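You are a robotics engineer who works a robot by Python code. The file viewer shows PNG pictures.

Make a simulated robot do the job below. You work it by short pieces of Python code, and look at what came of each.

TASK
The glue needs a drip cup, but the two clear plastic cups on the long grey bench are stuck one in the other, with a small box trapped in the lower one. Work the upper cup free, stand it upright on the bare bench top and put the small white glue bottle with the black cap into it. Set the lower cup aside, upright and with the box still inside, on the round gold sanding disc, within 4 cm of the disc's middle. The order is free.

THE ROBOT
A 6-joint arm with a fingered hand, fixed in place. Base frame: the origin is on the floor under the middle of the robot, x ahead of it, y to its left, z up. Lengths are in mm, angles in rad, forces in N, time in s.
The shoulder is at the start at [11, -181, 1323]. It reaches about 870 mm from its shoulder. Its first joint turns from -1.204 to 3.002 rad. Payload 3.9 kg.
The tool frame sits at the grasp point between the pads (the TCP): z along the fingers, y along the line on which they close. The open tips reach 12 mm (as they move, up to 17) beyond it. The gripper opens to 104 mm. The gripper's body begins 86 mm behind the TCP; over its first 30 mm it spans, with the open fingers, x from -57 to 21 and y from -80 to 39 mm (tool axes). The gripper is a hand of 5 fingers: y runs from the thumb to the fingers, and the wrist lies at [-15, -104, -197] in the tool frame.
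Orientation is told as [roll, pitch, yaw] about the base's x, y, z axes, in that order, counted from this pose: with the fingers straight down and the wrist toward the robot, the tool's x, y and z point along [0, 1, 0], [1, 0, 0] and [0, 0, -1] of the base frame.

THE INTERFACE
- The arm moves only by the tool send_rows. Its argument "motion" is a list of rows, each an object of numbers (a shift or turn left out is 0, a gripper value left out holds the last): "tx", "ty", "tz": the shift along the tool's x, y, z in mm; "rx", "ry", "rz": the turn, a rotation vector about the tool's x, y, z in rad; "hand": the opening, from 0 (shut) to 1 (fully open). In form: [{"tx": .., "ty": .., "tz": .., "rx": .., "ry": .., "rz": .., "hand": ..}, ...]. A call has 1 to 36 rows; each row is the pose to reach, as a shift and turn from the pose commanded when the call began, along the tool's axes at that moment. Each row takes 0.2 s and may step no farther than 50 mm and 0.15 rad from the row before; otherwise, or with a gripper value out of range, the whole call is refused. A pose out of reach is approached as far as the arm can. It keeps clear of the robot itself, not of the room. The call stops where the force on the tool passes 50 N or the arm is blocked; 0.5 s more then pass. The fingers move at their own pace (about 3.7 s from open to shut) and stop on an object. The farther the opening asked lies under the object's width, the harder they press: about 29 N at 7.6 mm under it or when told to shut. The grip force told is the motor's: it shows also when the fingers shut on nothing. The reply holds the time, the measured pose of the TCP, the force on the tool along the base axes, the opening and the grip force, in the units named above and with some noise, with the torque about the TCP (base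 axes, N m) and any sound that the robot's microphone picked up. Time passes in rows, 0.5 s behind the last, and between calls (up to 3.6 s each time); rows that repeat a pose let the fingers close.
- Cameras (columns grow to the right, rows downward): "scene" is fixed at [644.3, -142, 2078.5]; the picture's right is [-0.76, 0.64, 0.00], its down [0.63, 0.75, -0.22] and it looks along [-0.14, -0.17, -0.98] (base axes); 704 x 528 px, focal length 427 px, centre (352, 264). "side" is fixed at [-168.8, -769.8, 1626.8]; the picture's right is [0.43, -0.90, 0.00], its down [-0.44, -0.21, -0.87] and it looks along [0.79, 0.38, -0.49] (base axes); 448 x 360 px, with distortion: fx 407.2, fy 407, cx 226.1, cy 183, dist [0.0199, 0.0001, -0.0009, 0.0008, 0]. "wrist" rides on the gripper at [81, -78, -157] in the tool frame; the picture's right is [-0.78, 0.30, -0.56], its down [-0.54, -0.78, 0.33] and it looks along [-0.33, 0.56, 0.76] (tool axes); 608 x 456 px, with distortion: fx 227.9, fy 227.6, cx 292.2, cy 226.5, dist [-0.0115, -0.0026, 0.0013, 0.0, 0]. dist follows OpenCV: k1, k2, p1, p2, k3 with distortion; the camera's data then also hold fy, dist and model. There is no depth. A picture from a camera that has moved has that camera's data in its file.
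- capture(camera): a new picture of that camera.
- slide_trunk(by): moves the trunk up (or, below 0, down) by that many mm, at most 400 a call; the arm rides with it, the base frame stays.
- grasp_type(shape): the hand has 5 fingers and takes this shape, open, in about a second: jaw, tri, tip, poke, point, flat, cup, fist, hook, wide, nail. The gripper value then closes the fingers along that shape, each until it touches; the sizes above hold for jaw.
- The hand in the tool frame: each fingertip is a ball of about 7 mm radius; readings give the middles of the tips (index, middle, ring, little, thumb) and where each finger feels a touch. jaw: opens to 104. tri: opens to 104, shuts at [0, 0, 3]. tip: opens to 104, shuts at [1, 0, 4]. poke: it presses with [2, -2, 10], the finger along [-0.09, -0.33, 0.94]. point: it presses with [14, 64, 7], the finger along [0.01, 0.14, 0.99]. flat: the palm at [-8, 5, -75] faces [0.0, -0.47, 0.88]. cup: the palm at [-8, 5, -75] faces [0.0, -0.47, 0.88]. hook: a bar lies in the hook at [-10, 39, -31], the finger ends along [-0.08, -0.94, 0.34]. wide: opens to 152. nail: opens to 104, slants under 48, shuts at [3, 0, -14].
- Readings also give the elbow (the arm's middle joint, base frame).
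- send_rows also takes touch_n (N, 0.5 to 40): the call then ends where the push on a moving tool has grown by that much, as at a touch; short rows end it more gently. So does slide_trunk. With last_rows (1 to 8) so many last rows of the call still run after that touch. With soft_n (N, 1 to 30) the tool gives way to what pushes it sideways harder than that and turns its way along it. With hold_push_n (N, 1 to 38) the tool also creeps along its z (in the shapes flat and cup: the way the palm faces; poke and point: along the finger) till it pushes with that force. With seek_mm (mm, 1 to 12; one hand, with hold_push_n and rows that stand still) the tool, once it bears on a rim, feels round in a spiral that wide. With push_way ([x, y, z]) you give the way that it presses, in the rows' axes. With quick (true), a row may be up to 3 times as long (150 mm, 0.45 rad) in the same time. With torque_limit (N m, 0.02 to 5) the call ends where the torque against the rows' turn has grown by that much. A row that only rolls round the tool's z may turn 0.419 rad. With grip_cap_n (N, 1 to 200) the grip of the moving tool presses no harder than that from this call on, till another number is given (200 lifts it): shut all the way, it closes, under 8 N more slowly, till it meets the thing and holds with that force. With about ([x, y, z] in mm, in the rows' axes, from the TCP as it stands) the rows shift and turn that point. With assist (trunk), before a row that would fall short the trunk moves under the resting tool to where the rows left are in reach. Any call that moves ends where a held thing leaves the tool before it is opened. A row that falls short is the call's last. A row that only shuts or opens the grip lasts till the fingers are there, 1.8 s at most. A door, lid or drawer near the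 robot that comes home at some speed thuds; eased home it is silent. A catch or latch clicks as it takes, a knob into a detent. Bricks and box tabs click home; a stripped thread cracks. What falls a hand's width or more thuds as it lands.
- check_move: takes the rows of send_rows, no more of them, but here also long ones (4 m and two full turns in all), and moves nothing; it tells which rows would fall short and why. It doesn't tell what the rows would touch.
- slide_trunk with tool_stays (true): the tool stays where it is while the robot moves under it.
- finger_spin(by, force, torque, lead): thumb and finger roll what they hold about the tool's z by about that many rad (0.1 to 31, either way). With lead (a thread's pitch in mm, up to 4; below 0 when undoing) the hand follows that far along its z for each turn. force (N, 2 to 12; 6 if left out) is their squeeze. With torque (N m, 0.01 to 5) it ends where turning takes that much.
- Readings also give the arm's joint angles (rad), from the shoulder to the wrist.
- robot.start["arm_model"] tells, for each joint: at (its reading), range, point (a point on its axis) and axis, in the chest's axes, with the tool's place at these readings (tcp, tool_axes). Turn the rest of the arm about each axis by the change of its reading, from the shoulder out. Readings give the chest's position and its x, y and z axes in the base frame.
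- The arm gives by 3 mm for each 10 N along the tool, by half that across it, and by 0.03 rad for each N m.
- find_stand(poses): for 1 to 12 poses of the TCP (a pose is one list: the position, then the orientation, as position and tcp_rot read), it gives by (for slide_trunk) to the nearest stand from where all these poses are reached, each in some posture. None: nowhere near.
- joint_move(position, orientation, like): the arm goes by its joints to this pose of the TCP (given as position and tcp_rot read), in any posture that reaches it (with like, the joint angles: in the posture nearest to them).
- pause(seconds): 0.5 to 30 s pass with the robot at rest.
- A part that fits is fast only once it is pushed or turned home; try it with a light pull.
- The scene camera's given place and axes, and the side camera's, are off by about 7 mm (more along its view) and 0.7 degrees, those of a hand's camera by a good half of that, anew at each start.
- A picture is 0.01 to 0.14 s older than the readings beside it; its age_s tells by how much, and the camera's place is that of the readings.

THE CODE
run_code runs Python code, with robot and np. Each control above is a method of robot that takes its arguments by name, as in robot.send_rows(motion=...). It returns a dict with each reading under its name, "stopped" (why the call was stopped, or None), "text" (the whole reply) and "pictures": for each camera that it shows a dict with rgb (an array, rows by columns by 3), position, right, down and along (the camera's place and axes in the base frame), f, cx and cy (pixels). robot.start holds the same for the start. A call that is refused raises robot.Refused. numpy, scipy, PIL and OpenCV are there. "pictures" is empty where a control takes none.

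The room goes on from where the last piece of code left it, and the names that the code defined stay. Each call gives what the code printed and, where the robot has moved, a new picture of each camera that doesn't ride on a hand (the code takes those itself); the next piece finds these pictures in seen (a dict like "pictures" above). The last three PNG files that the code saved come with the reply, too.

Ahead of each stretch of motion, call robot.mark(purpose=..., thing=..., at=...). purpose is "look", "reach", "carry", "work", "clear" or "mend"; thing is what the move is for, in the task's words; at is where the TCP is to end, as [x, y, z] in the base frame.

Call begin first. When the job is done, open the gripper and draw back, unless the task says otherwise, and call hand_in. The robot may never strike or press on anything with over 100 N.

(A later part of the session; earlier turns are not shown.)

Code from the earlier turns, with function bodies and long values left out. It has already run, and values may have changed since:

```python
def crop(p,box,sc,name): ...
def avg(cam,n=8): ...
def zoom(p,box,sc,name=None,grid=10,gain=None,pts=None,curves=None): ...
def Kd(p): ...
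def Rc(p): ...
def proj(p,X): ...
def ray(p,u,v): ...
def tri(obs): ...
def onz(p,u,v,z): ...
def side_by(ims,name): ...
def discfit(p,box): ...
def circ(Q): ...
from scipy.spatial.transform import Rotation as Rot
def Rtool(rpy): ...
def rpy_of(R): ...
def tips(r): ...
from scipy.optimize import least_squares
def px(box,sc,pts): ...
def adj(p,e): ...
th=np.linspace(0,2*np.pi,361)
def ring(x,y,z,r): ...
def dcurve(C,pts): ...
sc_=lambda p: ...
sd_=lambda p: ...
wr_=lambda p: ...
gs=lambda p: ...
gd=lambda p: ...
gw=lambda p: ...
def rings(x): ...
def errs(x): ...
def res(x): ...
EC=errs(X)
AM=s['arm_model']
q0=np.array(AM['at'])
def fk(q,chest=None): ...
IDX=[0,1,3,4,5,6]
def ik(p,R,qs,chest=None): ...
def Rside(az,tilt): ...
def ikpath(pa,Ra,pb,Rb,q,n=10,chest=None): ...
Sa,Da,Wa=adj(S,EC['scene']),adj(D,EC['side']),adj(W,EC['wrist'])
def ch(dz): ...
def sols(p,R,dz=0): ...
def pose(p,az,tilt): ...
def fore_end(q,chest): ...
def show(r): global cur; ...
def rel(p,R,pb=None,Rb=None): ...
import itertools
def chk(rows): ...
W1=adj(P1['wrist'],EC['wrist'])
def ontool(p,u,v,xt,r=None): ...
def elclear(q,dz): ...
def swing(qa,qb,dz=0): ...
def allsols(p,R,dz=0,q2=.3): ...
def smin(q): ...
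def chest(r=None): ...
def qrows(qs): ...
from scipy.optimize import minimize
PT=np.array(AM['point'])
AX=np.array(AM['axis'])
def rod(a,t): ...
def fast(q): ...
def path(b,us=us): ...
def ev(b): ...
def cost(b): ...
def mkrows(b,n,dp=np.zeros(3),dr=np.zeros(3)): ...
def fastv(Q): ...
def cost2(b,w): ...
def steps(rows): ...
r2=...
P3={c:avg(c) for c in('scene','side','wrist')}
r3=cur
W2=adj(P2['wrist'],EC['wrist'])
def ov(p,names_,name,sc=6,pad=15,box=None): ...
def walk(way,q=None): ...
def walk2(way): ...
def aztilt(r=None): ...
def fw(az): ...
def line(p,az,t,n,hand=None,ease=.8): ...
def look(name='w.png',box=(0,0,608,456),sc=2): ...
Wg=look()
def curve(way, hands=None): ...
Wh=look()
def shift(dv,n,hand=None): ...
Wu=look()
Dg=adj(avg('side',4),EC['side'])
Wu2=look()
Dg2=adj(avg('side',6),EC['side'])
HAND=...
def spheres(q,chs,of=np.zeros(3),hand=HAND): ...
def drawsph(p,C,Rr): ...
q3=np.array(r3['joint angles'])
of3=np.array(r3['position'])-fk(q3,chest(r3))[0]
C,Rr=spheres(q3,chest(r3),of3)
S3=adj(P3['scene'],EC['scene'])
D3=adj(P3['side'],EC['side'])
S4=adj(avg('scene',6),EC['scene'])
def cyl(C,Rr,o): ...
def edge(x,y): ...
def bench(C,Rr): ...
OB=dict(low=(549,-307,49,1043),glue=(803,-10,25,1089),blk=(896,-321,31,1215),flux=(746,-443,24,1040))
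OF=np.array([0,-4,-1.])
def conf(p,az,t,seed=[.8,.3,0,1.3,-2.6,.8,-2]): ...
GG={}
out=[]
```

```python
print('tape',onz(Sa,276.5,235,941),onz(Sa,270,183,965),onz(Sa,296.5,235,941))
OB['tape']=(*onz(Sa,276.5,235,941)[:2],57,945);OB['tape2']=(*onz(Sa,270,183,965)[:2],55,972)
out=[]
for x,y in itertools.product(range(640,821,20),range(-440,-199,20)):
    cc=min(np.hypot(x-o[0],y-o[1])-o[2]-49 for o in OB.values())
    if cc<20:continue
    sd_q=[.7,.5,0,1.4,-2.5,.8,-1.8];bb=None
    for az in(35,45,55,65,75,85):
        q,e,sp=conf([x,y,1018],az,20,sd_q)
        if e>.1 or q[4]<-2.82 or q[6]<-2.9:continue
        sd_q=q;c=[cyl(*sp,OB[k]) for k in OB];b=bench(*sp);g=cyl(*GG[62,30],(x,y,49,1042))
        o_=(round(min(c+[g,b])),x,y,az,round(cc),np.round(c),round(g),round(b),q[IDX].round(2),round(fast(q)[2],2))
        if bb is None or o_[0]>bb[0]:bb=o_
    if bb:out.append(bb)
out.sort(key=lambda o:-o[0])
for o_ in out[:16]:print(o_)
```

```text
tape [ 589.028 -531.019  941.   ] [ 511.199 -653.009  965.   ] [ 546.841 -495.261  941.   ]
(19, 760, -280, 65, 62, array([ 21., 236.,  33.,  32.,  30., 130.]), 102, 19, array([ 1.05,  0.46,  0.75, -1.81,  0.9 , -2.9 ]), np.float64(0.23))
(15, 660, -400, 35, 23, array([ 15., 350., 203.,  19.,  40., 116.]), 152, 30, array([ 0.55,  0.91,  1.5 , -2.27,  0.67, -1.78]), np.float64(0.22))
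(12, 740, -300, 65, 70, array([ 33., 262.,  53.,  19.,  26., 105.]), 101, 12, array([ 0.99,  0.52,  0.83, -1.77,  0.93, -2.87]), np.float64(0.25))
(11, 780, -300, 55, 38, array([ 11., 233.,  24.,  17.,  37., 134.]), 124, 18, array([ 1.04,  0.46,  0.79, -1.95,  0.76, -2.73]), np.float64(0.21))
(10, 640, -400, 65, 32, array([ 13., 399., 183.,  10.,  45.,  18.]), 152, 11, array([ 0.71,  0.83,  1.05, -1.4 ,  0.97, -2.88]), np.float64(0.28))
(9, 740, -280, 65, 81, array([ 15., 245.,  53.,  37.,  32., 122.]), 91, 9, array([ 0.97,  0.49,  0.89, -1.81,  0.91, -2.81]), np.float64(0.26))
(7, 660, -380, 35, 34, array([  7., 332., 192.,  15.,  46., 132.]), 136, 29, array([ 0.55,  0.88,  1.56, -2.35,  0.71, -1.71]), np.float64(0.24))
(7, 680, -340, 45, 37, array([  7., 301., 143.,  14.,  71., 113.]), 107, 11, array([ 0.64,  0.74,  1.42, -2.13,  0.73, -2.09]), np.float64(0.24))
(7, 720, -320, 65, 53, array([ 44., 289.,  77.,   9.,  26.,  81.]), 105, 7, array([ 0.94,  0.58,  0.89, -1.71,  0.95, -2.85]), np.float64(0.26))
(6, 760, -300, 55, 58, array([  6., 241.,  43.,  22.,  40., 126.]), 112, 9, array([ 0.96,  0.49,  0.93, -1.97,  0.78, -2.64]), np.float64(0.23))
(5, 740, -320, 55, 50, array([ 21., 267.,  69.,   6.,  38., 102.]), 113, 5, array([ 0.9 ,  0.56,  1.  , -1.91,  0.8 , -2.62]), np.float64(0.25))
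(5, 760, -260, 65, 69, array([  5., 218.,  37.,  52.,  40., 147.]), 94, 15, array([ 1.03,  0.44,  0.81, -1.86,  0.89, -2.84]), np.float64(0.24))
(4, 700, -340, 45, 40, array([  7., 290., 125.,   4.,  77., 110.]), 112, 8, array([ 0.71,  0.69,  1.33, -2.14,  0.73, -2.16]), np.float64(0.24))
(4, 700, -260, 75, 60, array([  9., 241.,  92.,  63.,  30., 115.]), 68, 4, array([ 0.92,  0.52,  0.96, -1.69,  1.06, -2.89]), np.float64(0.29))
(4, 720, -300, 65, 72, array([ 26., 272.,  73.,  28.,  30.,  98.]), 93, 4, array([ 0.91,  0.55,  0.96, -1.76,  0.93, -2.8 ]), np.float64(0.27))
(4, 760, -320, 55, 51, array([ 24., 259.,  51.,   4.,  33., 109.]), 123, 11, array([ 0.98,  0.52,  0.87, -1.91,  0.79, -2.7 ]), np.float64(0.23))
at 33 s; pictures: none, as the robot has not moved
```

```python
cA=chest(r2);cB=chest(cur)
def chest_at(up):
    w=up/170;return (cB[0]+(cA[0]-cB[0])*w,cB[1]@Rot.from_rotvec(Rot.from_matrix(cB[1].T@cA[1]).as_rotvec()*w).as_matrix())
def ikfast(p,R,q,chs):
    pc=chs[1].T@(p-chs[0]);Rt=chs[1].T@R@np.array(AM['tool_axes']);q=np.array(q,float)
    for it in range(40):
        Rr=np.eye(3);t=np.zeros(3);P=[];A=[]
        for i in IDX:
            P.append(Rr@PT[i]+t);A.append(Rr@AX[i]);Ri=rod(AX[i],q[i]-q0[i]);t=t+Rr@(PT[i]-Ri@PT[i]);Rr=Rr@Ri
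        pp=Rr@np.array(AM['tcp'])+t;P=np.array(P);A=np.array(A);J=np.c_[np.cross(A,pp-P)/300,A].T
        er=np.r_[(pc-pp)/300,Rot.from_matrix(Rt@Rr.T).as_rotvec()]
        if np.linalg.norm(er)<1e-4:break
        d=np.linalg.solve(J.T@J+1e-4*np.eye(6),J.T@er);q[IDX]+=d*min(1,.25/np.abs(d).max())
    return q,np.linalg.norm(er)*300
for up in(55,110,170):
    chs=chest_at(up);out=[]
    for x,y in itertools.product(range(640,821,20),range(-420,-109,15)):
        cc=min(np.hypot(x-o[0],y-o[1])-o[2]-49 for o in OB.values())
        if cc<20 or edge(x,y)<68:continue
        sd_q=[.7,.5,0,1.4,-2.5,.8,-1.8];bb=None
        for az in(range(26,52,4) if y>-215 or y<-365 else range(50,82,5)):
            q,e=ikfast(np.array([x,y,1018.])-OF,Rside(az,20),sd_q,chs)
            if e>.1 or q[4]<-2.82 or q[6]<-2.92 or q[5]<0:continue
            sp=spheres(q,chs,OF);sd_q=q;c=[cyl(*sp,OB[k]) for k in OB];b=bench(*sp);g=cyl(*GG[62,30],(x,y,49,1042))
            o_=(round(min(c+[g,b])),x,y,az,round(cc),np.round(c),round(g),round(b),q[IDX].round(2),round(float(fast(q)[2]),2))
            if bb is None or o_[0]>bb[0]:bb=o_
        if bb:out.append(bb)
    out.sort(key=lambda o:-o[0]);print(up)
    for o_ in out[:7]:print(o_)
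```

```text
55
(22, 660, -405, 26, 21, array([ 22., 343., 217.,  32.,  39., 137.]), 157, 54, array([ 0.46,  0.81,  1.54, -2.65,  0.66, -1.48]), 0.25)
(20, 700, -315, 60, 53, array([ 20., 288., 100.,  22.,  39.,  96.]), 95, 27, array([ 0.73,  0.57,  1.01, -1.71,  0.79, -2.82]), 0.25)
(19, 700, -300, 65, 53, array([ 19., 282.,  93.,  34.,  34., 100.]), 86, 29, array([ 0.77,  0.54,  0.95, -1.66,  0.86, -2.92]), 0.26)
(14, 720, -315, 60, 58, array([ 26., 278.,  80.,  14.,  32., 100.]), 101, 32, array([ 0.81,  0.53,  0.89, -1.71,  0.79, -2.89]), 0.24)
(13, 660, -390, 26, 28, array([ 13., 330., 209.,  27.,  41., 151.]), 144, 54, array([ 0.45,  0.78,  1.58, -2.7 ,  0.7 , -1.45]), 0.27)
(12, 720, -300, 60, 72, array([ 12., 265.,  77.,  29.,  37., 113.]), 93, 30, array([ 0.79,  0.51,  0.94, -1.75,  0.78, -2.84]), 0.24)
(11, 740, -315, 55, 55, array([ 16., 263.,  67.,  11.,  36., 114.]), 110, 34, array([ 0.83,  0.5 ,  0.87, -1.81,  0.71, -2.81]), 0.21)
110
(22, 660, -405, 26, 21, array([ 22., 343., 217.,  32.,  39., 137.]), 157, 54, array([ 0.4 ,  0.72,  1.41, -2.68,  0.52, -1.56]), 0.19)
(13, 660, -390, 26, 28, array([ 13., 330., 209.,  27.,  41., 151.]), 144, 54, array([ 0.39,  0.7 ,  1.46, -2.74,  0.56, -1.52]), 0.21)
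(10, 680, -345, 50, 38, array([ 10., 311., 139.,  10.,  66., 103.]), 111, 53, array([ 0.54,  0.58,  1.06, -1.71,  0.57, -2.77]), 0.19)
(8, 680, -330, 50, 35, array([  8., 299., 134.,  22.,  71., 114.]), 100, 54, array([ 0.53,  0.56,  1.1 , -1.77,  0.56, -2.71]), 0.19)
(8, 700, -330, 50, 49, array([ 10., 288., 115.,   8.,  59., 115.]), 105, 52, array([ 0.6 ,  0.52,  1.  , -1.76,  0.57, -2.79]), 0.19)
(8, 700, -315, 55, 53, array([  8., 282., 105.,  21.,  54., 118.]), 95, 48, array([ 0.64,  0.5 ,  0.95, -1.68,  0.64, -2.91]), 0.21)
(6, 640, -405, 26, 30, array([  6., 353., 234.,  51.,  34., 131.]), 156, 54, array([ 0.32,  0.78,  1.5 , -2.71,  0.54, -1.45]), 0.2)
170
(22, 660, -405, 26, 21, array([ 22., 343., 217.,  32.,  39., 137.]), 157, 54, array([ 0.37,  0.62,  1.21, -2.61,  0.34, -1.74]), 0.11)
(13, 660, -390, 26, 28, array([ 13., 330., 209.,  27.,  41., 151.]), 144, 54, array([ 0.36,  0.6 ,  1.26, -2.71,  0.37, -1.65]), 0.14)
(6, 640, -405, 26, 30, array([  6., 353., 234.,  51.,  34., 131.]), 156, 54, array([ 0.29,  0.66,  1.31, -2.68,  0.36, -1.61]), 0.13)
(5, 660, -375, 30, 32, array([  5., 322., 196.,  21.,  47., 148.]), 131, 54, array([ 0.36,  0.58,  1.22, -2.49,  0.33, -1.9 ]), 0.11)
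(1, 680, -375, 30, 22, array([  6., 312., 179.,   1.,  54., 139.]), 134, 54, array([ 0.43,  0.54,  1.11, -2.4 ,  0.31, -2.05]), 0.09)
(-1, 680, -165, 42, 95, array([ -1., 172., 158., 171., 203., 286.]), 46, 54, array([ 0.4 ,  0.21,  1.34, -2.71,  0.46, -2.03]), 0.18)
(-3, 640, -390, 26, 25, array([ -3., 341., 226.,  46.,  38., 145.]), 143, 54, array([ 0.29,  0.64,  1.36, -2.76,  0.4 , -1.54]), 0.15)
at 33 s; pictures: none, as the robot has not moved
```

```python
h=lambda u,v:(u/2-.5,v/2-.5)
print('flux',tri([(Sa,170+283/4-.5,230+244/4-.5),(Da,110+760/5-.5,100+487/5-.5),(Wg,*h(852,168)),(Wu,*h(608,348)),(Wu2,*h(616,358))]))
print('red',tri([(Sa,170+92/4-.5,230+572/4-.5),(Da,110+673/5-.5,100+66/5-.5),(Wh,*h(256,202)),(Wu,*h(331,273))]))
def fitcirc(obs,x0,r=None,free=False):
    def mk(x):
        C=ring(0,0,0,r)
        if free:C=C@Rot.from_rotvec([x[3],x[4],0]).as_matrix().T
        return C+x[:3]
    f=least_squares(lambda x:np.concatenate([dcurve(proj(p,mk(x)),np.array(pts,float)) for p,pts in obs]),x0,x_scale=[1,1,1,.01,.01][:len(x0)])
    return f.x,np.abs(f.fun).max()
s4=lambda p:px((305,240),13,p);d4=lambda p:px((150,170),8,np.array(p)-[600,0])
rimU=fitcirc([(S4,s4([(178,450),(455,178),(728,455),(455,742),(260,258),(650,260)])),(Dg2,d4([(657,190),(830,94),(985,165),(720,122),(940,115)])),(Wu2,[h(442,580),h(490,636),h(585,420),h(500,465),h(460,520),h(642,465),h(625,520),h(570,600)])],[550,-305,1130,0,0],48.5,True)
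print('upper rim',rimU)
baseU=fitcirc([(S4,s4([(272,560),(465,360),(655,555),(330,420),(600,420),(330,690)])),(Dg2,d4([(850,574),(945,535),(910,563),(780,563)]))],[550,-305,1010],38.3)
print('upper base',baseU)
baseL=fitcirc([(S4,s4([(470,818),(380,795),(570,790)])),(Dg2,d4([(860,801),(990,730),(950,778),(775,772)])),(Wu2,[h(742,752),h(786,718),h(770,742)])],[549,-307,923],39)
print('lower base',baseL)
dcs=discfit(S4,(308,254,372,318));Q=np.array([onz(S4,u,v,923) for u,v in dcs[::10]]);rr=np.hypot(Q[:,0]-546,Q[:,1]+310);print('disc',circ(Q[rr>70]))
```

```text
flux (array([ 750.224, -441.529, 1040.433]), [array([-0.2,  0.8]), array([-0.2, -0.3]), array([ 2.1, -0.5]), array([ 0.1, -0.1]), array([ 0.3, -0. ])])
red (array([ 899.725, -320.834, 1216.486]), [array([0.1, 0.6]), array([-0.3,  0. ]), array([ 0.5, -0.6]), array([ 0.2, -0.2])])
upper rim (array([ 547.709, -299.861, 1132.645,   -0.025,    0.046]), np.float64(1.4231209531006228))
upper base (array([ 545.712, -304.257, 1012.576]), np.float64(0.6628934172049016))
lower base (array([ 548.724, -304.023,  920.897]), np.float64(1.3751101287103475))
disc (np.float64(546.3329494863581), np.float64(-307.8050713769301), np.float64(74.00745572187355), np.float64(0.6060738894016213))
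at 33 s; pictures: none, as the robot has not moved
```

```python
OB.update(low=(549,-305,49,1043),flux=(750,-441.5,25,1041),blk=(900,-321,31,1217))
HAND2=[([-12,0,-90],14),([12,25,-80],12),([-45,20,-85],13),([-45,-15,-108],14),([-40,-45,-125],16),([10,-27,-98],15),([5,-44,-55],11),([2,-60,-24],10),([0,-70,-3],8),([6,68,-3],8),([-11,68,-3],8),([-28,69,-5],8),([-43,65,-24],8),([-43,50,-15],8),([-47,50,-55],9),([-10,68,-45],9),([-30,66,-47],9),([-15,-58,-137],32),([81,-78,-157],25)]
def evalspot(v,up=0,t=20):
    chs=chest_at(up);q,e=ikfast(np.array([v[0],v[1],1015.])-OF,Rside(v[2],t),[.8,.5,0,1.1,-2,.8,-2.4],chs);sp=spheres(q,chs,OF,HAND2)
    return np.array([cyl(*sp,OB[k]) for k in OB]+[bench(*sp)]),q,e
def cs(v,up):
    c,q,e=evalspot(v,up);return -c.min()+e*5+200*max(0,-2.88-q[6])+200*max(0,-2.78-q[4])
for up in(0,25):
    for v0 in([760,-280,64],[720,-300,65],[655,-415,28]):
        o3=minimize(cs,v0,args=(up,),method='Nelder-Mead',options=dict(initial_simplex=np.vstack([v0,v0+np.diag([10,10,3])]),xatol=.5,fatol=.2))
        c,q,e=evalspot(o3.x,up);print(up,o3.x.round(),c.round(),q.round(2),round(e,2),[round(np.hypot(o3.x[0]-o[0],o3.x[1]-o[1])-o[2]-45) for o in OB.values()])
```

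```text
0 [ 774. -290.   61.] [ 21. 231.  28.  21.  29. 133.  21.] [ 1.07  0.45  0.    0.71 -1.85  0.83 -2.88] 0.0 [132, 211, 54, 84, 202, 349]
0 [ 765. -280.   63.] [ 18. 229.  36.  30.  30. 134.  18.] [ 1.05  0.45  0.    0.75 -1.83  0.87 -2.88] 0.0 [124, 203, 65, 92, 205, 351]
0 [ 659. -420.   29.] [ 35. 360. 223.  37.  35. 121.  35.] [ 0.53  0.93  0.    1.55 -2.45  0.7  -1.57] 0.0 [65, 364, 184, 23, 30, 176]
25 [ 743. -299.   61.] [ 23. 253.  60.  23.  27. 114.  23.] [ 0.93  0.49  0.    0.84 -1.78  0.83 -2.87] 0.02 [100, 225, 83, 73, 176, 323]
25 [ 742. -298.   62.] [ 24. 254.  60.  23.  26. 113.  23.] [ 0.93  0.49  0.    0.83 -1.77  0.84 -2.88] 0.03 [99, 225, 84, 73, 176, 323]
25 [ 669. -523.   29.] [122. 452. 264.  87.  42.  43.  42.] [ 0.6   0.91  0.    1.09 -1.93  0.5  -2.23] 0.01 [155, 461, 231, 45, -22, 104]
at 33 s; pictures: none, as the robot has not moved
```

```python
def rowposes(rows):
    pb=np.array(cur['position']);Rb=Rtool(cur['tcp_rot'])
    return [(pb+Rb@[r['tx'],r['ty'],r['tz']],Rb@Rot.from_rotvec([r['rx'],r['ry'],r['rz']]).as_matrix()) for r in rows]
def audit(rows,hand,held=None):
    q=np.array(cur['joint angles']);of=np.array(cur['position'])-fk(q,chest())[0]
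    for i,(p,R) in enumerate(rowposes(rows)):
        q,e=ikfast(p-of,R,q,chest());sp=spheres(q,chest(),of,hand);c={k:cyl(*sp,o) for k,o in OB.items()};k=min(c,key=c.get);hs=''
        if held:
            dv,r=held;b=p+dv;hh={k2:max(np.hypot(b[0]-o[0],b[1]-o[1])-o[2]-r,b[2]-o[3]) for k2,o in OB.items()};k2=min(hh,key=hh.get);hs=f'held {k2} {hh[k2]:.0f}'
        print(i+1,p.round(),q[IDX].round(2),f's{fast(q)[2]:.2f} {k} {c[k]:.0f} bench {bench(*sp):.0f}',hs)
pg=np.array(cur['position']);az,t=aztilt()
rows=curve([(4,[pg[0]+1,pg[1],1156],az,20),(6,[pg[0]+20,pg[1]-21,1168],33,20),(10,[644,-408,1140],29.5,19.5),(13,[658,-423,1078],29,19),(17,[658,-423,1022],29,19)])
print(steps(rows),chk(rows));audit(rows,HAND2,(np.array([-4,4,-93]),46))
```

```text
(np.float64(33.6), np.float64(0.019)) every row is in reach
1 [ 550. -307. 1112.] [ 0.48  1.29  2.14 -2.42  1.   -1.03] s0.16 low 28 bench 120 held low -24
2 [ 550. -307. 1127.] [ 0.54  1.27  2.12 -2.38  1.04 -1.08] s0.17 low 42 bench 116 held low -9
3 [ 551. -307. 1144.] [ 0.61  1.24  2.11 -2.35  1.1  -1.13] s0.18 low 58 bench 110 held low 8
4 [ 551. -307. 1156.] [ 0.66  1.21  2.1  -2.33  1.14 -1.17] s0.18 low 71 bench 105 held low 20
5 [ 558. -314. 1164.] [ 0.69  1.18  2.06 -2.33  1.16 -1.22] s0.20 low 80 bench 100 held low 28
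6 [ 570. -328. 1168.] [ 0.72  1.15  2.   -2.33  1.15 -1.29] s0.21 low 89 bench 93 held low 32
7 [ 587. -346. 1166.] [ 0.74  1.11  1.92 -2.34  1.13 -1.36] s0.24 low 97 bench 86 held low 30
8 [ 609. -371. 1160.] [ 0.76  1.06  1.81 -2.35  1.08 -1.44] s0.27 low 109 bench 77 held low 24
9 [ 631. -394. 1151.] [ 0.78  1.01  1.7  -2.37  1.04 -1.53] s0.31 low 101 bench 69 held low 20
10 [ 644. -408. 1140.] [ 0.78  0.99  1.63 -2.37  0.99 -1.58] s0.33 flux 91 bench 64 held low 39
11 [ 651. -415. 1123.] [ 0.75  0.98  1.6  -2.38  0.94 -1.59] s0.31 flux 77 bench 61 held flux 36
12 [ 656. -421. 1099.] [ 0.7   0.97  1.57 -2.38  0.87 -1.6 ] s0.29 flux 62 bench 59 held flux 30
13 [ 658. -423. 1078.] [ 0.65  0.96  1.56 -2.39  0.81 -1.59] s0.28 low 49 bench 57 held flux 27
14 [ 658. -423. 1060.] [ 0.61  0.96  1.56 -2.4   0.77 -1.58] s0.26 low 40 bench 50 held tape 27
15 [ 658. -423. 1042.] [ 0.57  0.95  1.55 -2.41  0.73 -1.58] s0.25 low 36 bench 44 held tape 27
16 [ 658. -423. 1028.] [ 0.55  0.94  1.54 -2.42  0.7  -1.57] s0.24 low 36 bench 39 held tape 27
17 [ 658. -423. 1022.] [ 0.54  0.94  1.54 -2.43  0.69 -1.57] s0.23 low 36 bench 37 held tape 27
at 33 s; pictures: scene, side
```

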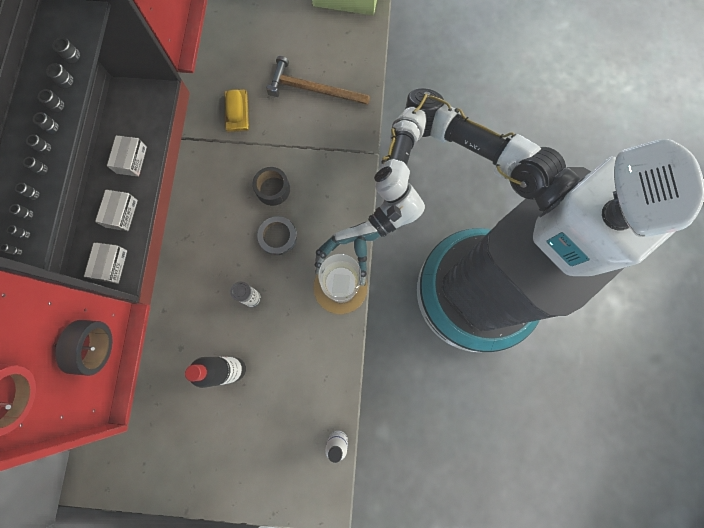

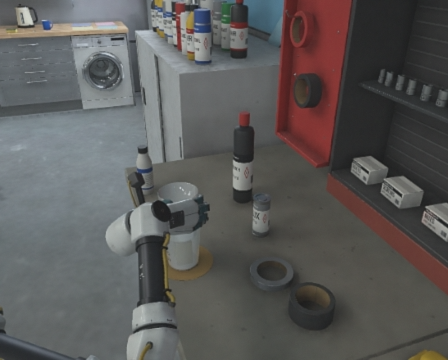

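```python
robot.mark(purpose='carry',thing='upper cup',at=[658,-423,1015])
show(robot.send_rows(motion=rows))
Wp=look()
S5=adj(avg('scene',4),EC['scene']);zoom(S5,(220,200,380,330),7,'s.png')
```

```text
clock: 37.0
position: [658.2, -423.4, 1022.0]
tcp_rot: [1.235, -0.006, -1.064]
wrist_force: [0.5, 1.0, -0.4]
ft_torque: [-0.02, 0.02, 0.03]
grip_width: 90.7
grip_force: 8.6
shape: wide
fingertips: [[6.5, 47.9, 5.2], [-10.9, 44.6, 5.0], [-27.6, 44.0, 0.3], [-43.3, 57.3, -20.1], [-0.7, -58.3, 1.6]]
touch: [[5.8, 42.1, 5.1], [-11.1, 41.2, 5.0], [-26.9, 39.2, 0.4], -, [2.6, -43.4, -21.5]]
joint angles: [0.538, 0.944, 0.0, 1.543, -2.431, 0.688, -1.574]
elbow: [150.0, -453.5, 985.2]
joints allow a turn about the tool's z of: [2.443, -0.349]
trunk travel left (down, up): [-255.0, 202.0]
chest position: [1.2, -5.1, 1150.7]
chest axes: [[0.994, 0.0004, -0.1092], [0.0, 1.0, 0.0039], [0.1092, -0.0039, 0.994]]
at 37 s; pictures: scene, side, w.png, s.png
```

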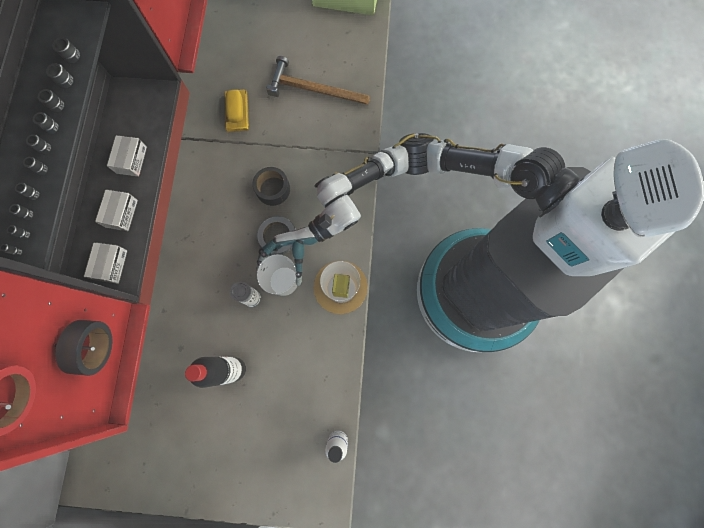

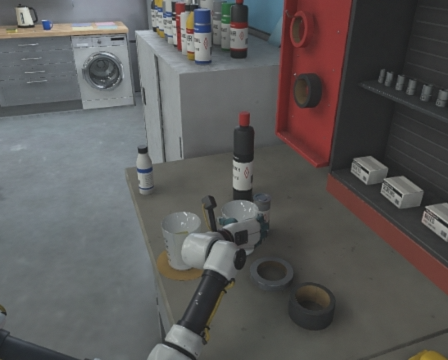

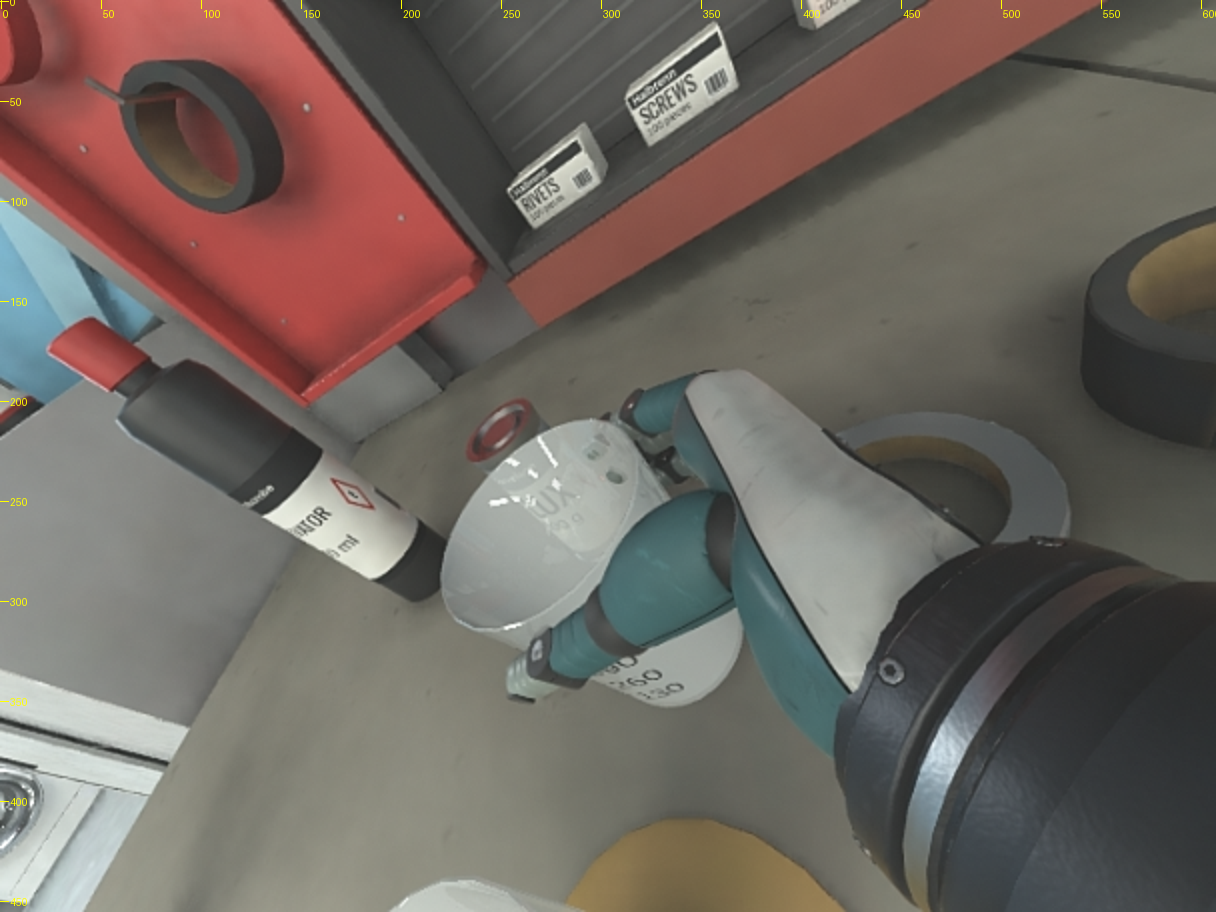

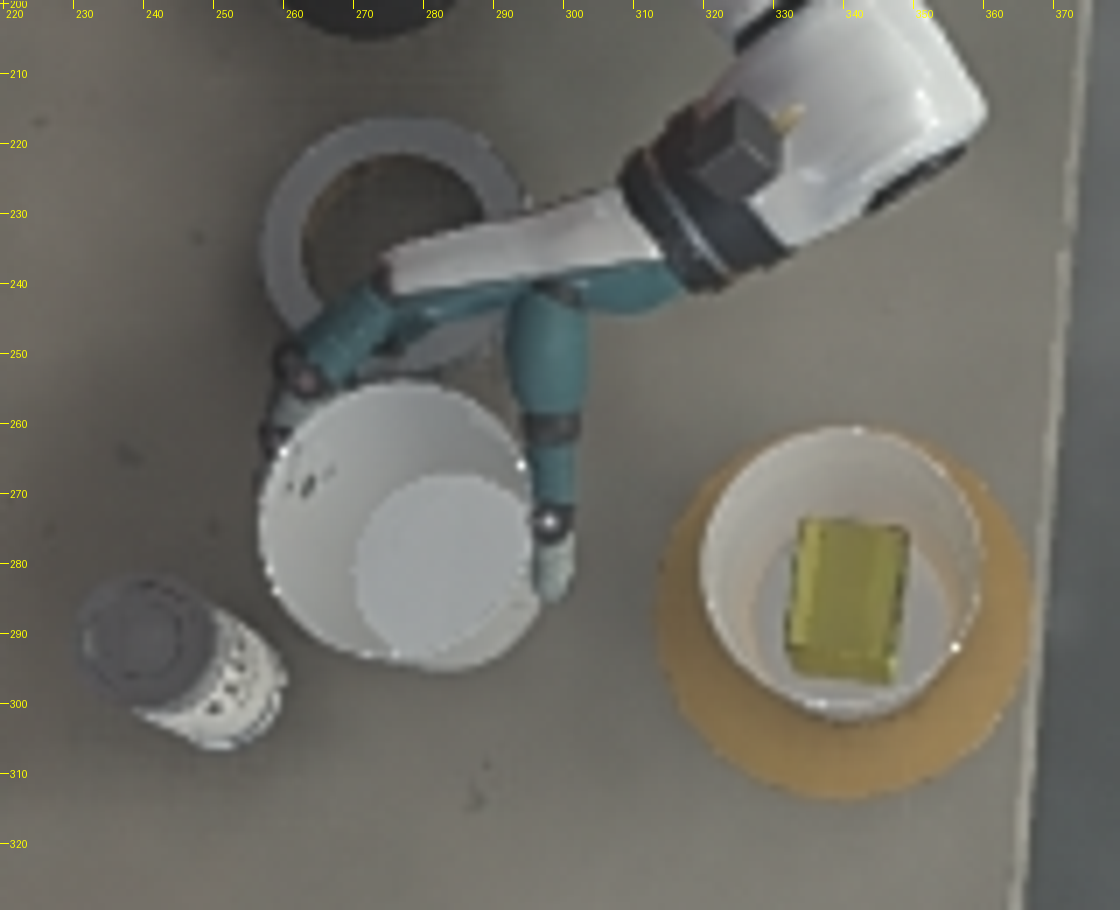

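```python
robot.mark(purpose='carry',thing='upper cup',at=[658,-423,1014])
show(robot.send_rows(motion=shift([0,0,-11],6),touch_n=2.5))
side_by([zoom(Wg,(15,310,95,380),8,gain=1),zoom(Wu,(75,310,125,350),10,gain=1)],'a.png')
side_by([zoom(W1,(145,405,195,455),10,gain=1),zoom(W2,(170,355,220,400),10,gain=1),zoom(Wh,(25,295,75,335),10,gain=1)],'b.png')
```

```text
clock: 38.9
position: [658.2, -422.4, 1013.4]
tcp_rot: [1.233, -0.005, -1.066]
wrist_force: [0.7, 0.1, 0.1]
ft_torque: [-0.01, 0.04, 0.02]
grip_width: 90.1
grip_force: 8.6
shape: wide
fingertips: [[4.4, 47.6, 5.5], [-10.5, 45.6, 5.6], [-27.6, 44.0, 0.3], [-43.3, 57.3, -20.1], [-0.6, -56.3, 2.0]]
touch: [[7.8, 41.0, -16.3], [-8.8, 40.1, 5.8], [-26.7, 37.7, 0.3], -, [3.7, -43.1, -20.8]]
joint angles: [0.525, 0.934, 0.0, 1.536, -2.438, 0.67, -1.576]
elbow: [145.4, -448.9, 978.4]
joints allow a turn about the tool's z of: [2.443, -0.349]
trunk travel left (down, up): [-255.0, 202.0]
chest position: [1.5, -5.0, 1150.8]
chest axes: [[0.994, 0.0004, -0.1094], [0.0, 1.0, 0.0039], [0.1094, -0.0039, 0.994]]
stopped in row 6: the force on the tool changed by as much as was asked; the commanded pose now lies on the row's line, as far along as the tool got
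at 39 s; pictures: scene, side, a.png, b.png
```

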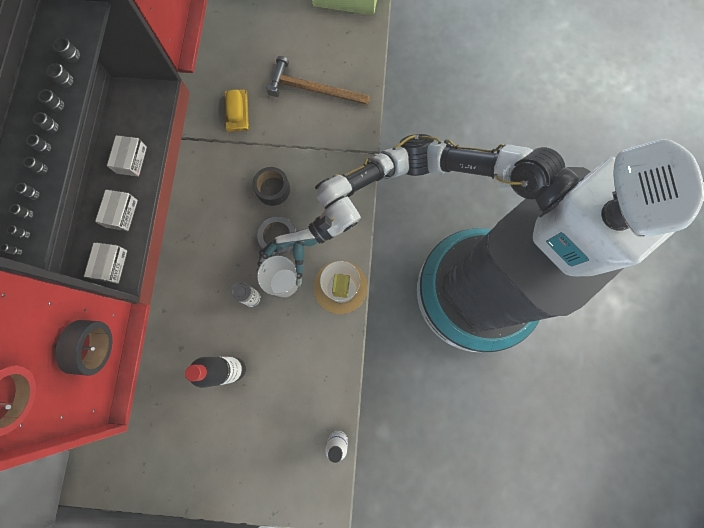

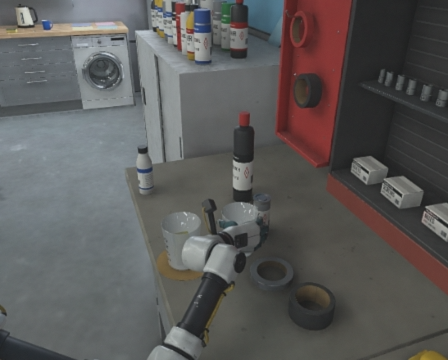

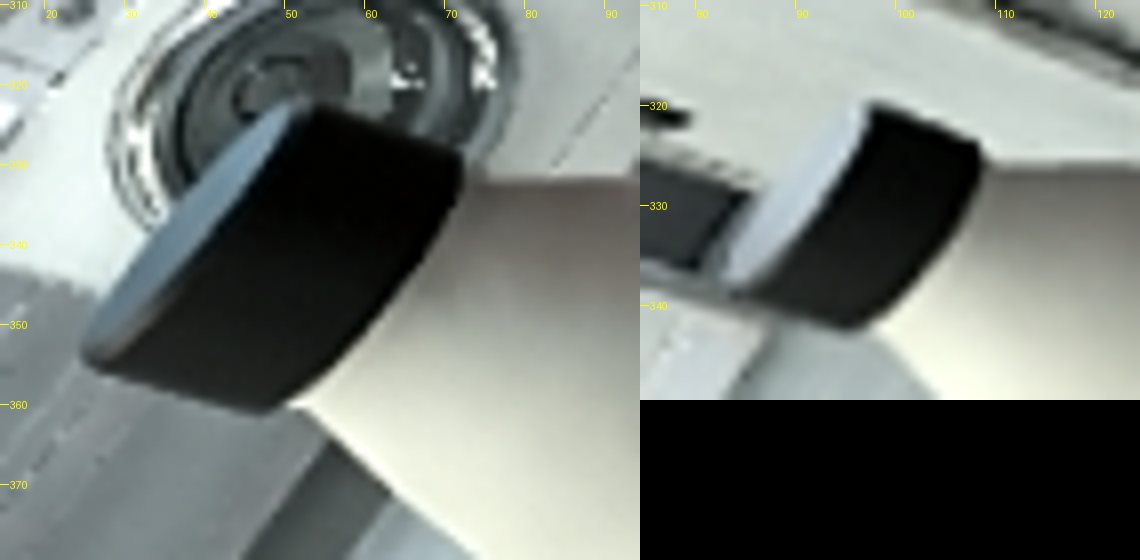

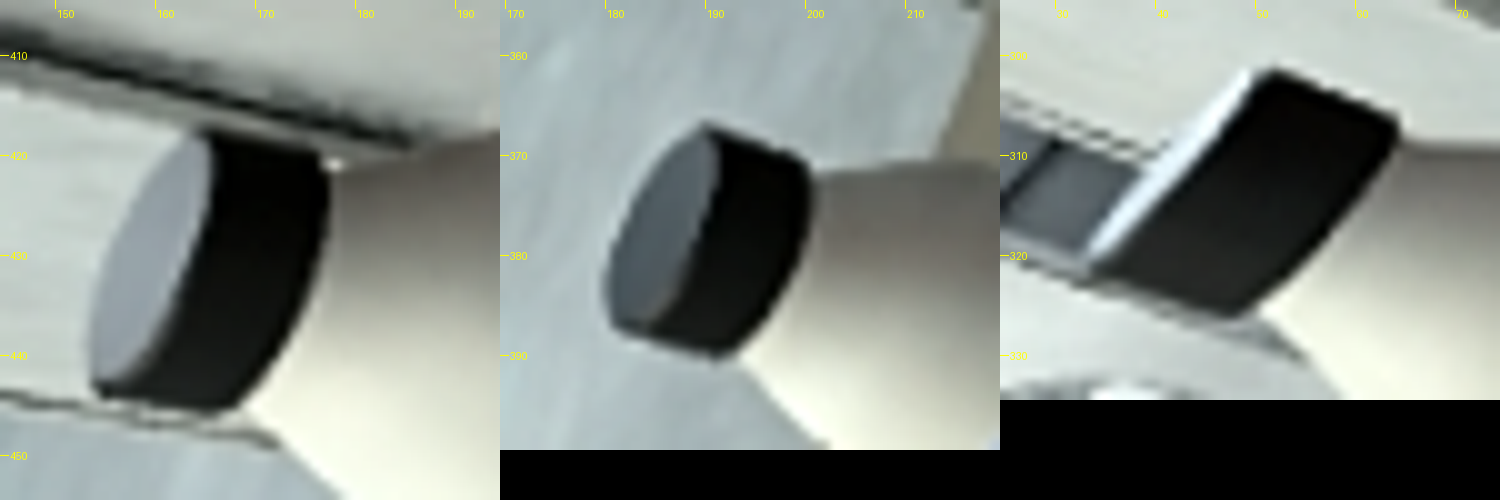

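```python
top=[(Wg,39,338),(Wu,90.3,328.9),(W1,159.6,430.8),(W2,185.8,377.2),(Wh,42,311),(Wa,173.6,61.8),(Sa,334.7,455.3),(Da,142.1,146.4)]
print(tri(top));print(tri(top[:5]));print(tri([(Wg,59.8,345),(Wu,102.1,333.5),(W1,171.6,432.7),(W2,195.7,380.7),(Wh,56.1,316.6),(Sa,334.9,451.8)]))
OB['up']=(655,-417,49,1042)
pg=np.array(cur['position']);az,t=aztilt()
GL=np.array([802,-10,0.]);pre=GL-60*fw(64)+[0,0,1125]
rows=curve([(4,pg-10*fw(az)+[0,0,92],az+1,22),(7,[668,-360,1142],37,27),(13,[745,-140,1145],58,31),(17,pre,64,32)],hands={1:.84})
print(steps(rows),chk(rows));audit(rows,[s_ for s_ in HAND if s_[0]!=[-43,50,-15]])
```

```text
(array([ 804.382,  -10.307, 1089.301]), [array([-1.3,  1. ]), array([-0.1,  0.4]), array([ 2.8, -1.5]), array([1.5, 0.1]), array([-1.1,  0.2]), array([-0.1, -1.1]), array([-0.,  0.]), array([-0.1, -0.7])])
(array([ 811.844,   -4.028, 1087.398]), [array([-0., -0.]), array([-0.8,  0.6]), array([ 1. , -0.8]), array([ 0.3, -0.9]), array([-0.9,  0.7])])
(array([ 802.695,  -11.494, 1071.498]), [array([-1.3,  1. ]), array([-0.5, -0.1]), array([ 2.3, -1.2]), array([ 0.8, -0.2]), array([-1.5, -0.4]), array([0.4, 0.7])])
(np.float64(44.2), np.float64(0.072)) every row is in reach
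1 [ 657. -423. 1025.] [ 0.54  0.95  1.55 -2.42  0.7  -1.58] s0.24 up 3 bench 39 
2 [ 654. -425. 1052.] [ 0.59  0.98  1.56 -2.39  0.77 -1.59] s0.26 up 15 bench 51 
3 [ 651. -426. 1082.] [ 0.66  1.    1.57 -2.36  0.85 -1.62] s0.28 up 31 bench 62 
4 [ 649. -427. 1105.] [ 0.72  1.    1.56 -2.33  0.92 -1.66] s0.30 up 45 bench 64 
5 [ 652. -415. 1122.] [ 0.8   0.96  1.55 -2.34  1.01 -1.72] s0.33 up 51 bench 61 
6 [ 659. -389. 1135.] [ 0.89  0.87  1.55 -2.37  1.11 -1.79] s0.36 up 58 bench 55 
7 [ 668. -359. 1142.] [ 0.95  0.79  1.54 -2.4   1.19 -1.85] s0.39 up 66 bench 51 
8 [ 677. -328. 1143.] [ 0.99  0.71  1.53 -2.43  1.23 -1.91] s0.40 up 67 bench 48 
9 [ 690. -289. 1143.] [ 1.04  0.6   1.5  -2.47  1.27 -1.97] s0.41 up 72 bench 47 
10 [ 705. -247. 1144.] [ 1.08  0.49  1.46 -2.51  1.29 -2.04] s0.41 low 85 bench 52 
11 [ 720. -206. 1144.] [ 1.13  0.39  1.4  -2.55  1.29 -2.11] s0.41 low 59 bench 60 
12 [ 733. -169. 1144.] [ 1.17  0.31  1.33 -2.59  1.28 -2.17] s0.40 low 43 bench 71 
13 [ 744. -139. 1144.] [ 1.2   0.24  1.26 -2.61  1.26 -2.21] s0.38 low 36 bench 82 
14 [ 754. -114. 1141.] [ 1.23  0.19  1.2  -2.63  1.24 -2.25] s0.37 low 35 bench 92 
15 [ 764.  -89. 1134.] [ 1.25  0.14  1.13 -2.64  1.2  -2.29] s0.35 low 36 bench 101 
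16 [ 772.  -71. 1127.] [ 1.26  0.1   1.07 -2.65  1.16 -2.32] s0.33 low 40 bench 107 
17 [ 775.  -63. 1124.] [ 1.27  0.09  1.04 -2.65  1.15 -2.33] s0.32 low 41 bench 109
at 39 s; pictures: scene, side
```

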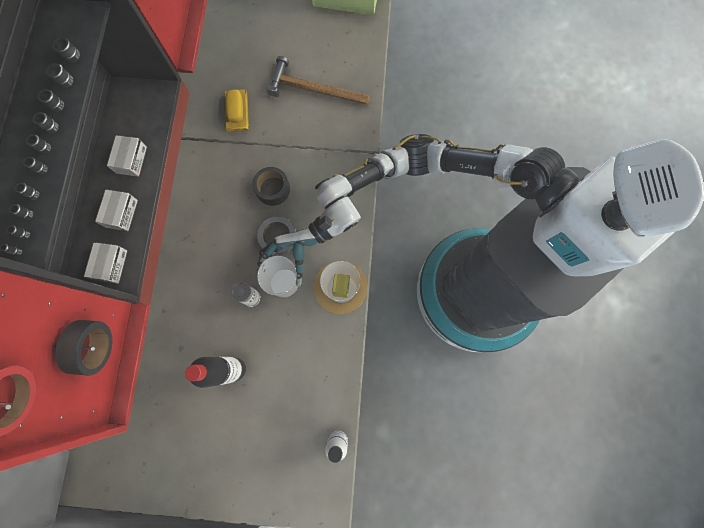

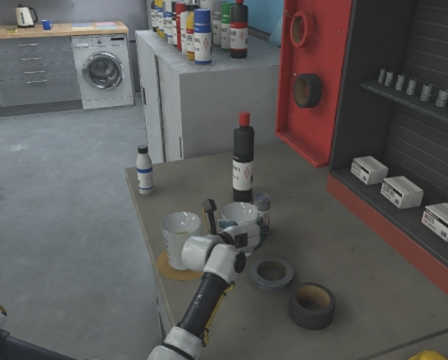

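```python
robot.mark(purpose='clear',thing='upper cup',at=[649,-427,1105])
show(robot.send_rows(motion=[dict(hand=.84)]))
assert cur['grip_width']>120
pg=np.array(cur['position']);az,t=aztilt();GL=np.array([804,-10,0.]);pre=GL-55*fw(64)+[0,0,1120]
rows=curve([(4,pg-10*fw(az)+[0,0,92],az+1,22),(7,[668,-360,1142],37,27),(13,[745,-140,1145],58,31),(17,pre,64,32)],hands={1:.84,10:.7})
robot.mark(purpose='reach',thing='glue bottle',at=[804,-10,1082])
show(robot.send_rows(motion=rows))
show(robot.grasp_type(shape='tri'))
Wq=adj(avg('wrist',4),EC['wrist']);zoom(Wq,(180,160,420,400),4,'w.png',grid=20,curves=[proj(Wq,ring(804,-10,z,r)[::10]) for z,r in((1089,14.7),(1071.5,14.7),(922,24))],pts=proj(Wq,tips(cur)))
S6=adj(avg('scene',6),EC['scene']);zoom(S6,(275,375,385,475),9,'s.png',pts=proj(S6,tips(cur)))
D6=adj(avg('side',6),EC['side']);zoom(D6,(110,110,290,290),6,'d.png',pts=proj(D6,tips(cur)))
```

```text
clock: 40.4
position: [658.0, -422.5, 1013.8]
tcp_rot: [1.235, -0.007, -1.064]
wrist_force: [-0.4, -0.4, -0.2]
mean force: [0.2, 0.25, -0.05]
ft_torque: [-0.04, 0.01, 0.04]
grip_width: 128.1
grip_force: 0.2
shape: wide
fingertips: [[5.8, 72.3, -4.6], [-10.9, 71.6, -3.8], [-27.2, 72.0, -6.9], [-44.4, 67.7, -28.2], [-0.2, -71.2, -4.9]]
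joint angles: [0.525, 0.935, 0.0, 1.538, -2.438, 0.67, -1.576]
elbow: [147.0, -446.4, 979.7]
joints allow a turn about the tool's z of: [2.443, -0.349]
trunk travel left (down, up): [-255.0, 202.0]
chest position: [1.4, -4.9, 1150.8]
chest axes: [[0.994, 0.0004, -0.1092], [0.0, 1.0, 0.0039], [0.1092, -0.0038, 0.994]]
clock: 44.5
position: [777.9, -59.1, 1119.2]
tcp_rot: [1.006, -0.003, -0.449]
wrist_force: [0.2, -0.1, 1.6]
ft_torque: [0.02, 0.03, 0.01]
grip_width: 105.3
grip_force: 0.0
shape: wide
fingertips: [[6.2, 60.1, 2.0], [-11.3, 59.9, 2.6], [-28.3, 61.1, 0.5], [-42.7, 58.6, -20.5], [0.4, -60.8, 1.0]]
joint angles: [1.265, 0.086, 0.0, 1.03, -2.653, 1.134, -2.339]
elbow: [348.7, -211.0, 1042.4]
joints allow a turn about the tool's z of: [0.524, -0.349]
trunk travel left (down, up): [-255.0, 202.0]
chest position: [2.4, -2.1, 1150.6]
chest axes: [[0.9939, 0.0003, -0.1106], [0.0, 1.0, 0.002], [0.1106, -0.002, 0.9939]]
clock: 45.4
position: [777.8, -59.2, 1119.1]
tcp_rot: [1.006, -0.003, -0.449]
wrist_force: [0.2, -0.3, -1.3]
ft_torque: [0.04, -0.02, -0.02]
grip_width: 96.6
grip_force: 0.0
shape: tri
fingertips: [[9.7, 57.0, 4.1], [-8.9, 59.0, 3.6], [-25.0, -8.0, -49.4], [-36.0, -8.0, -54.8], [0.1, -59.7, 1.4]]
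joint angles: [1.265, 0.086, 0.0, 1.03, -2.655, 1.136, -2.339]
elbow: [350.5, -210.3, 1041.6]
trunk travel left (down, up): [-255.0, 202.0]
chest position: [2.3, -2.1, 1150.6]
chest axes: [[0.9939, 0.0002, -0.1105], [0.0, 1.0, 0.002], [0.1105, -0.002, 0.9939]]
at 48 s; pictures: scene, side, w.png, s.png, d.png
```

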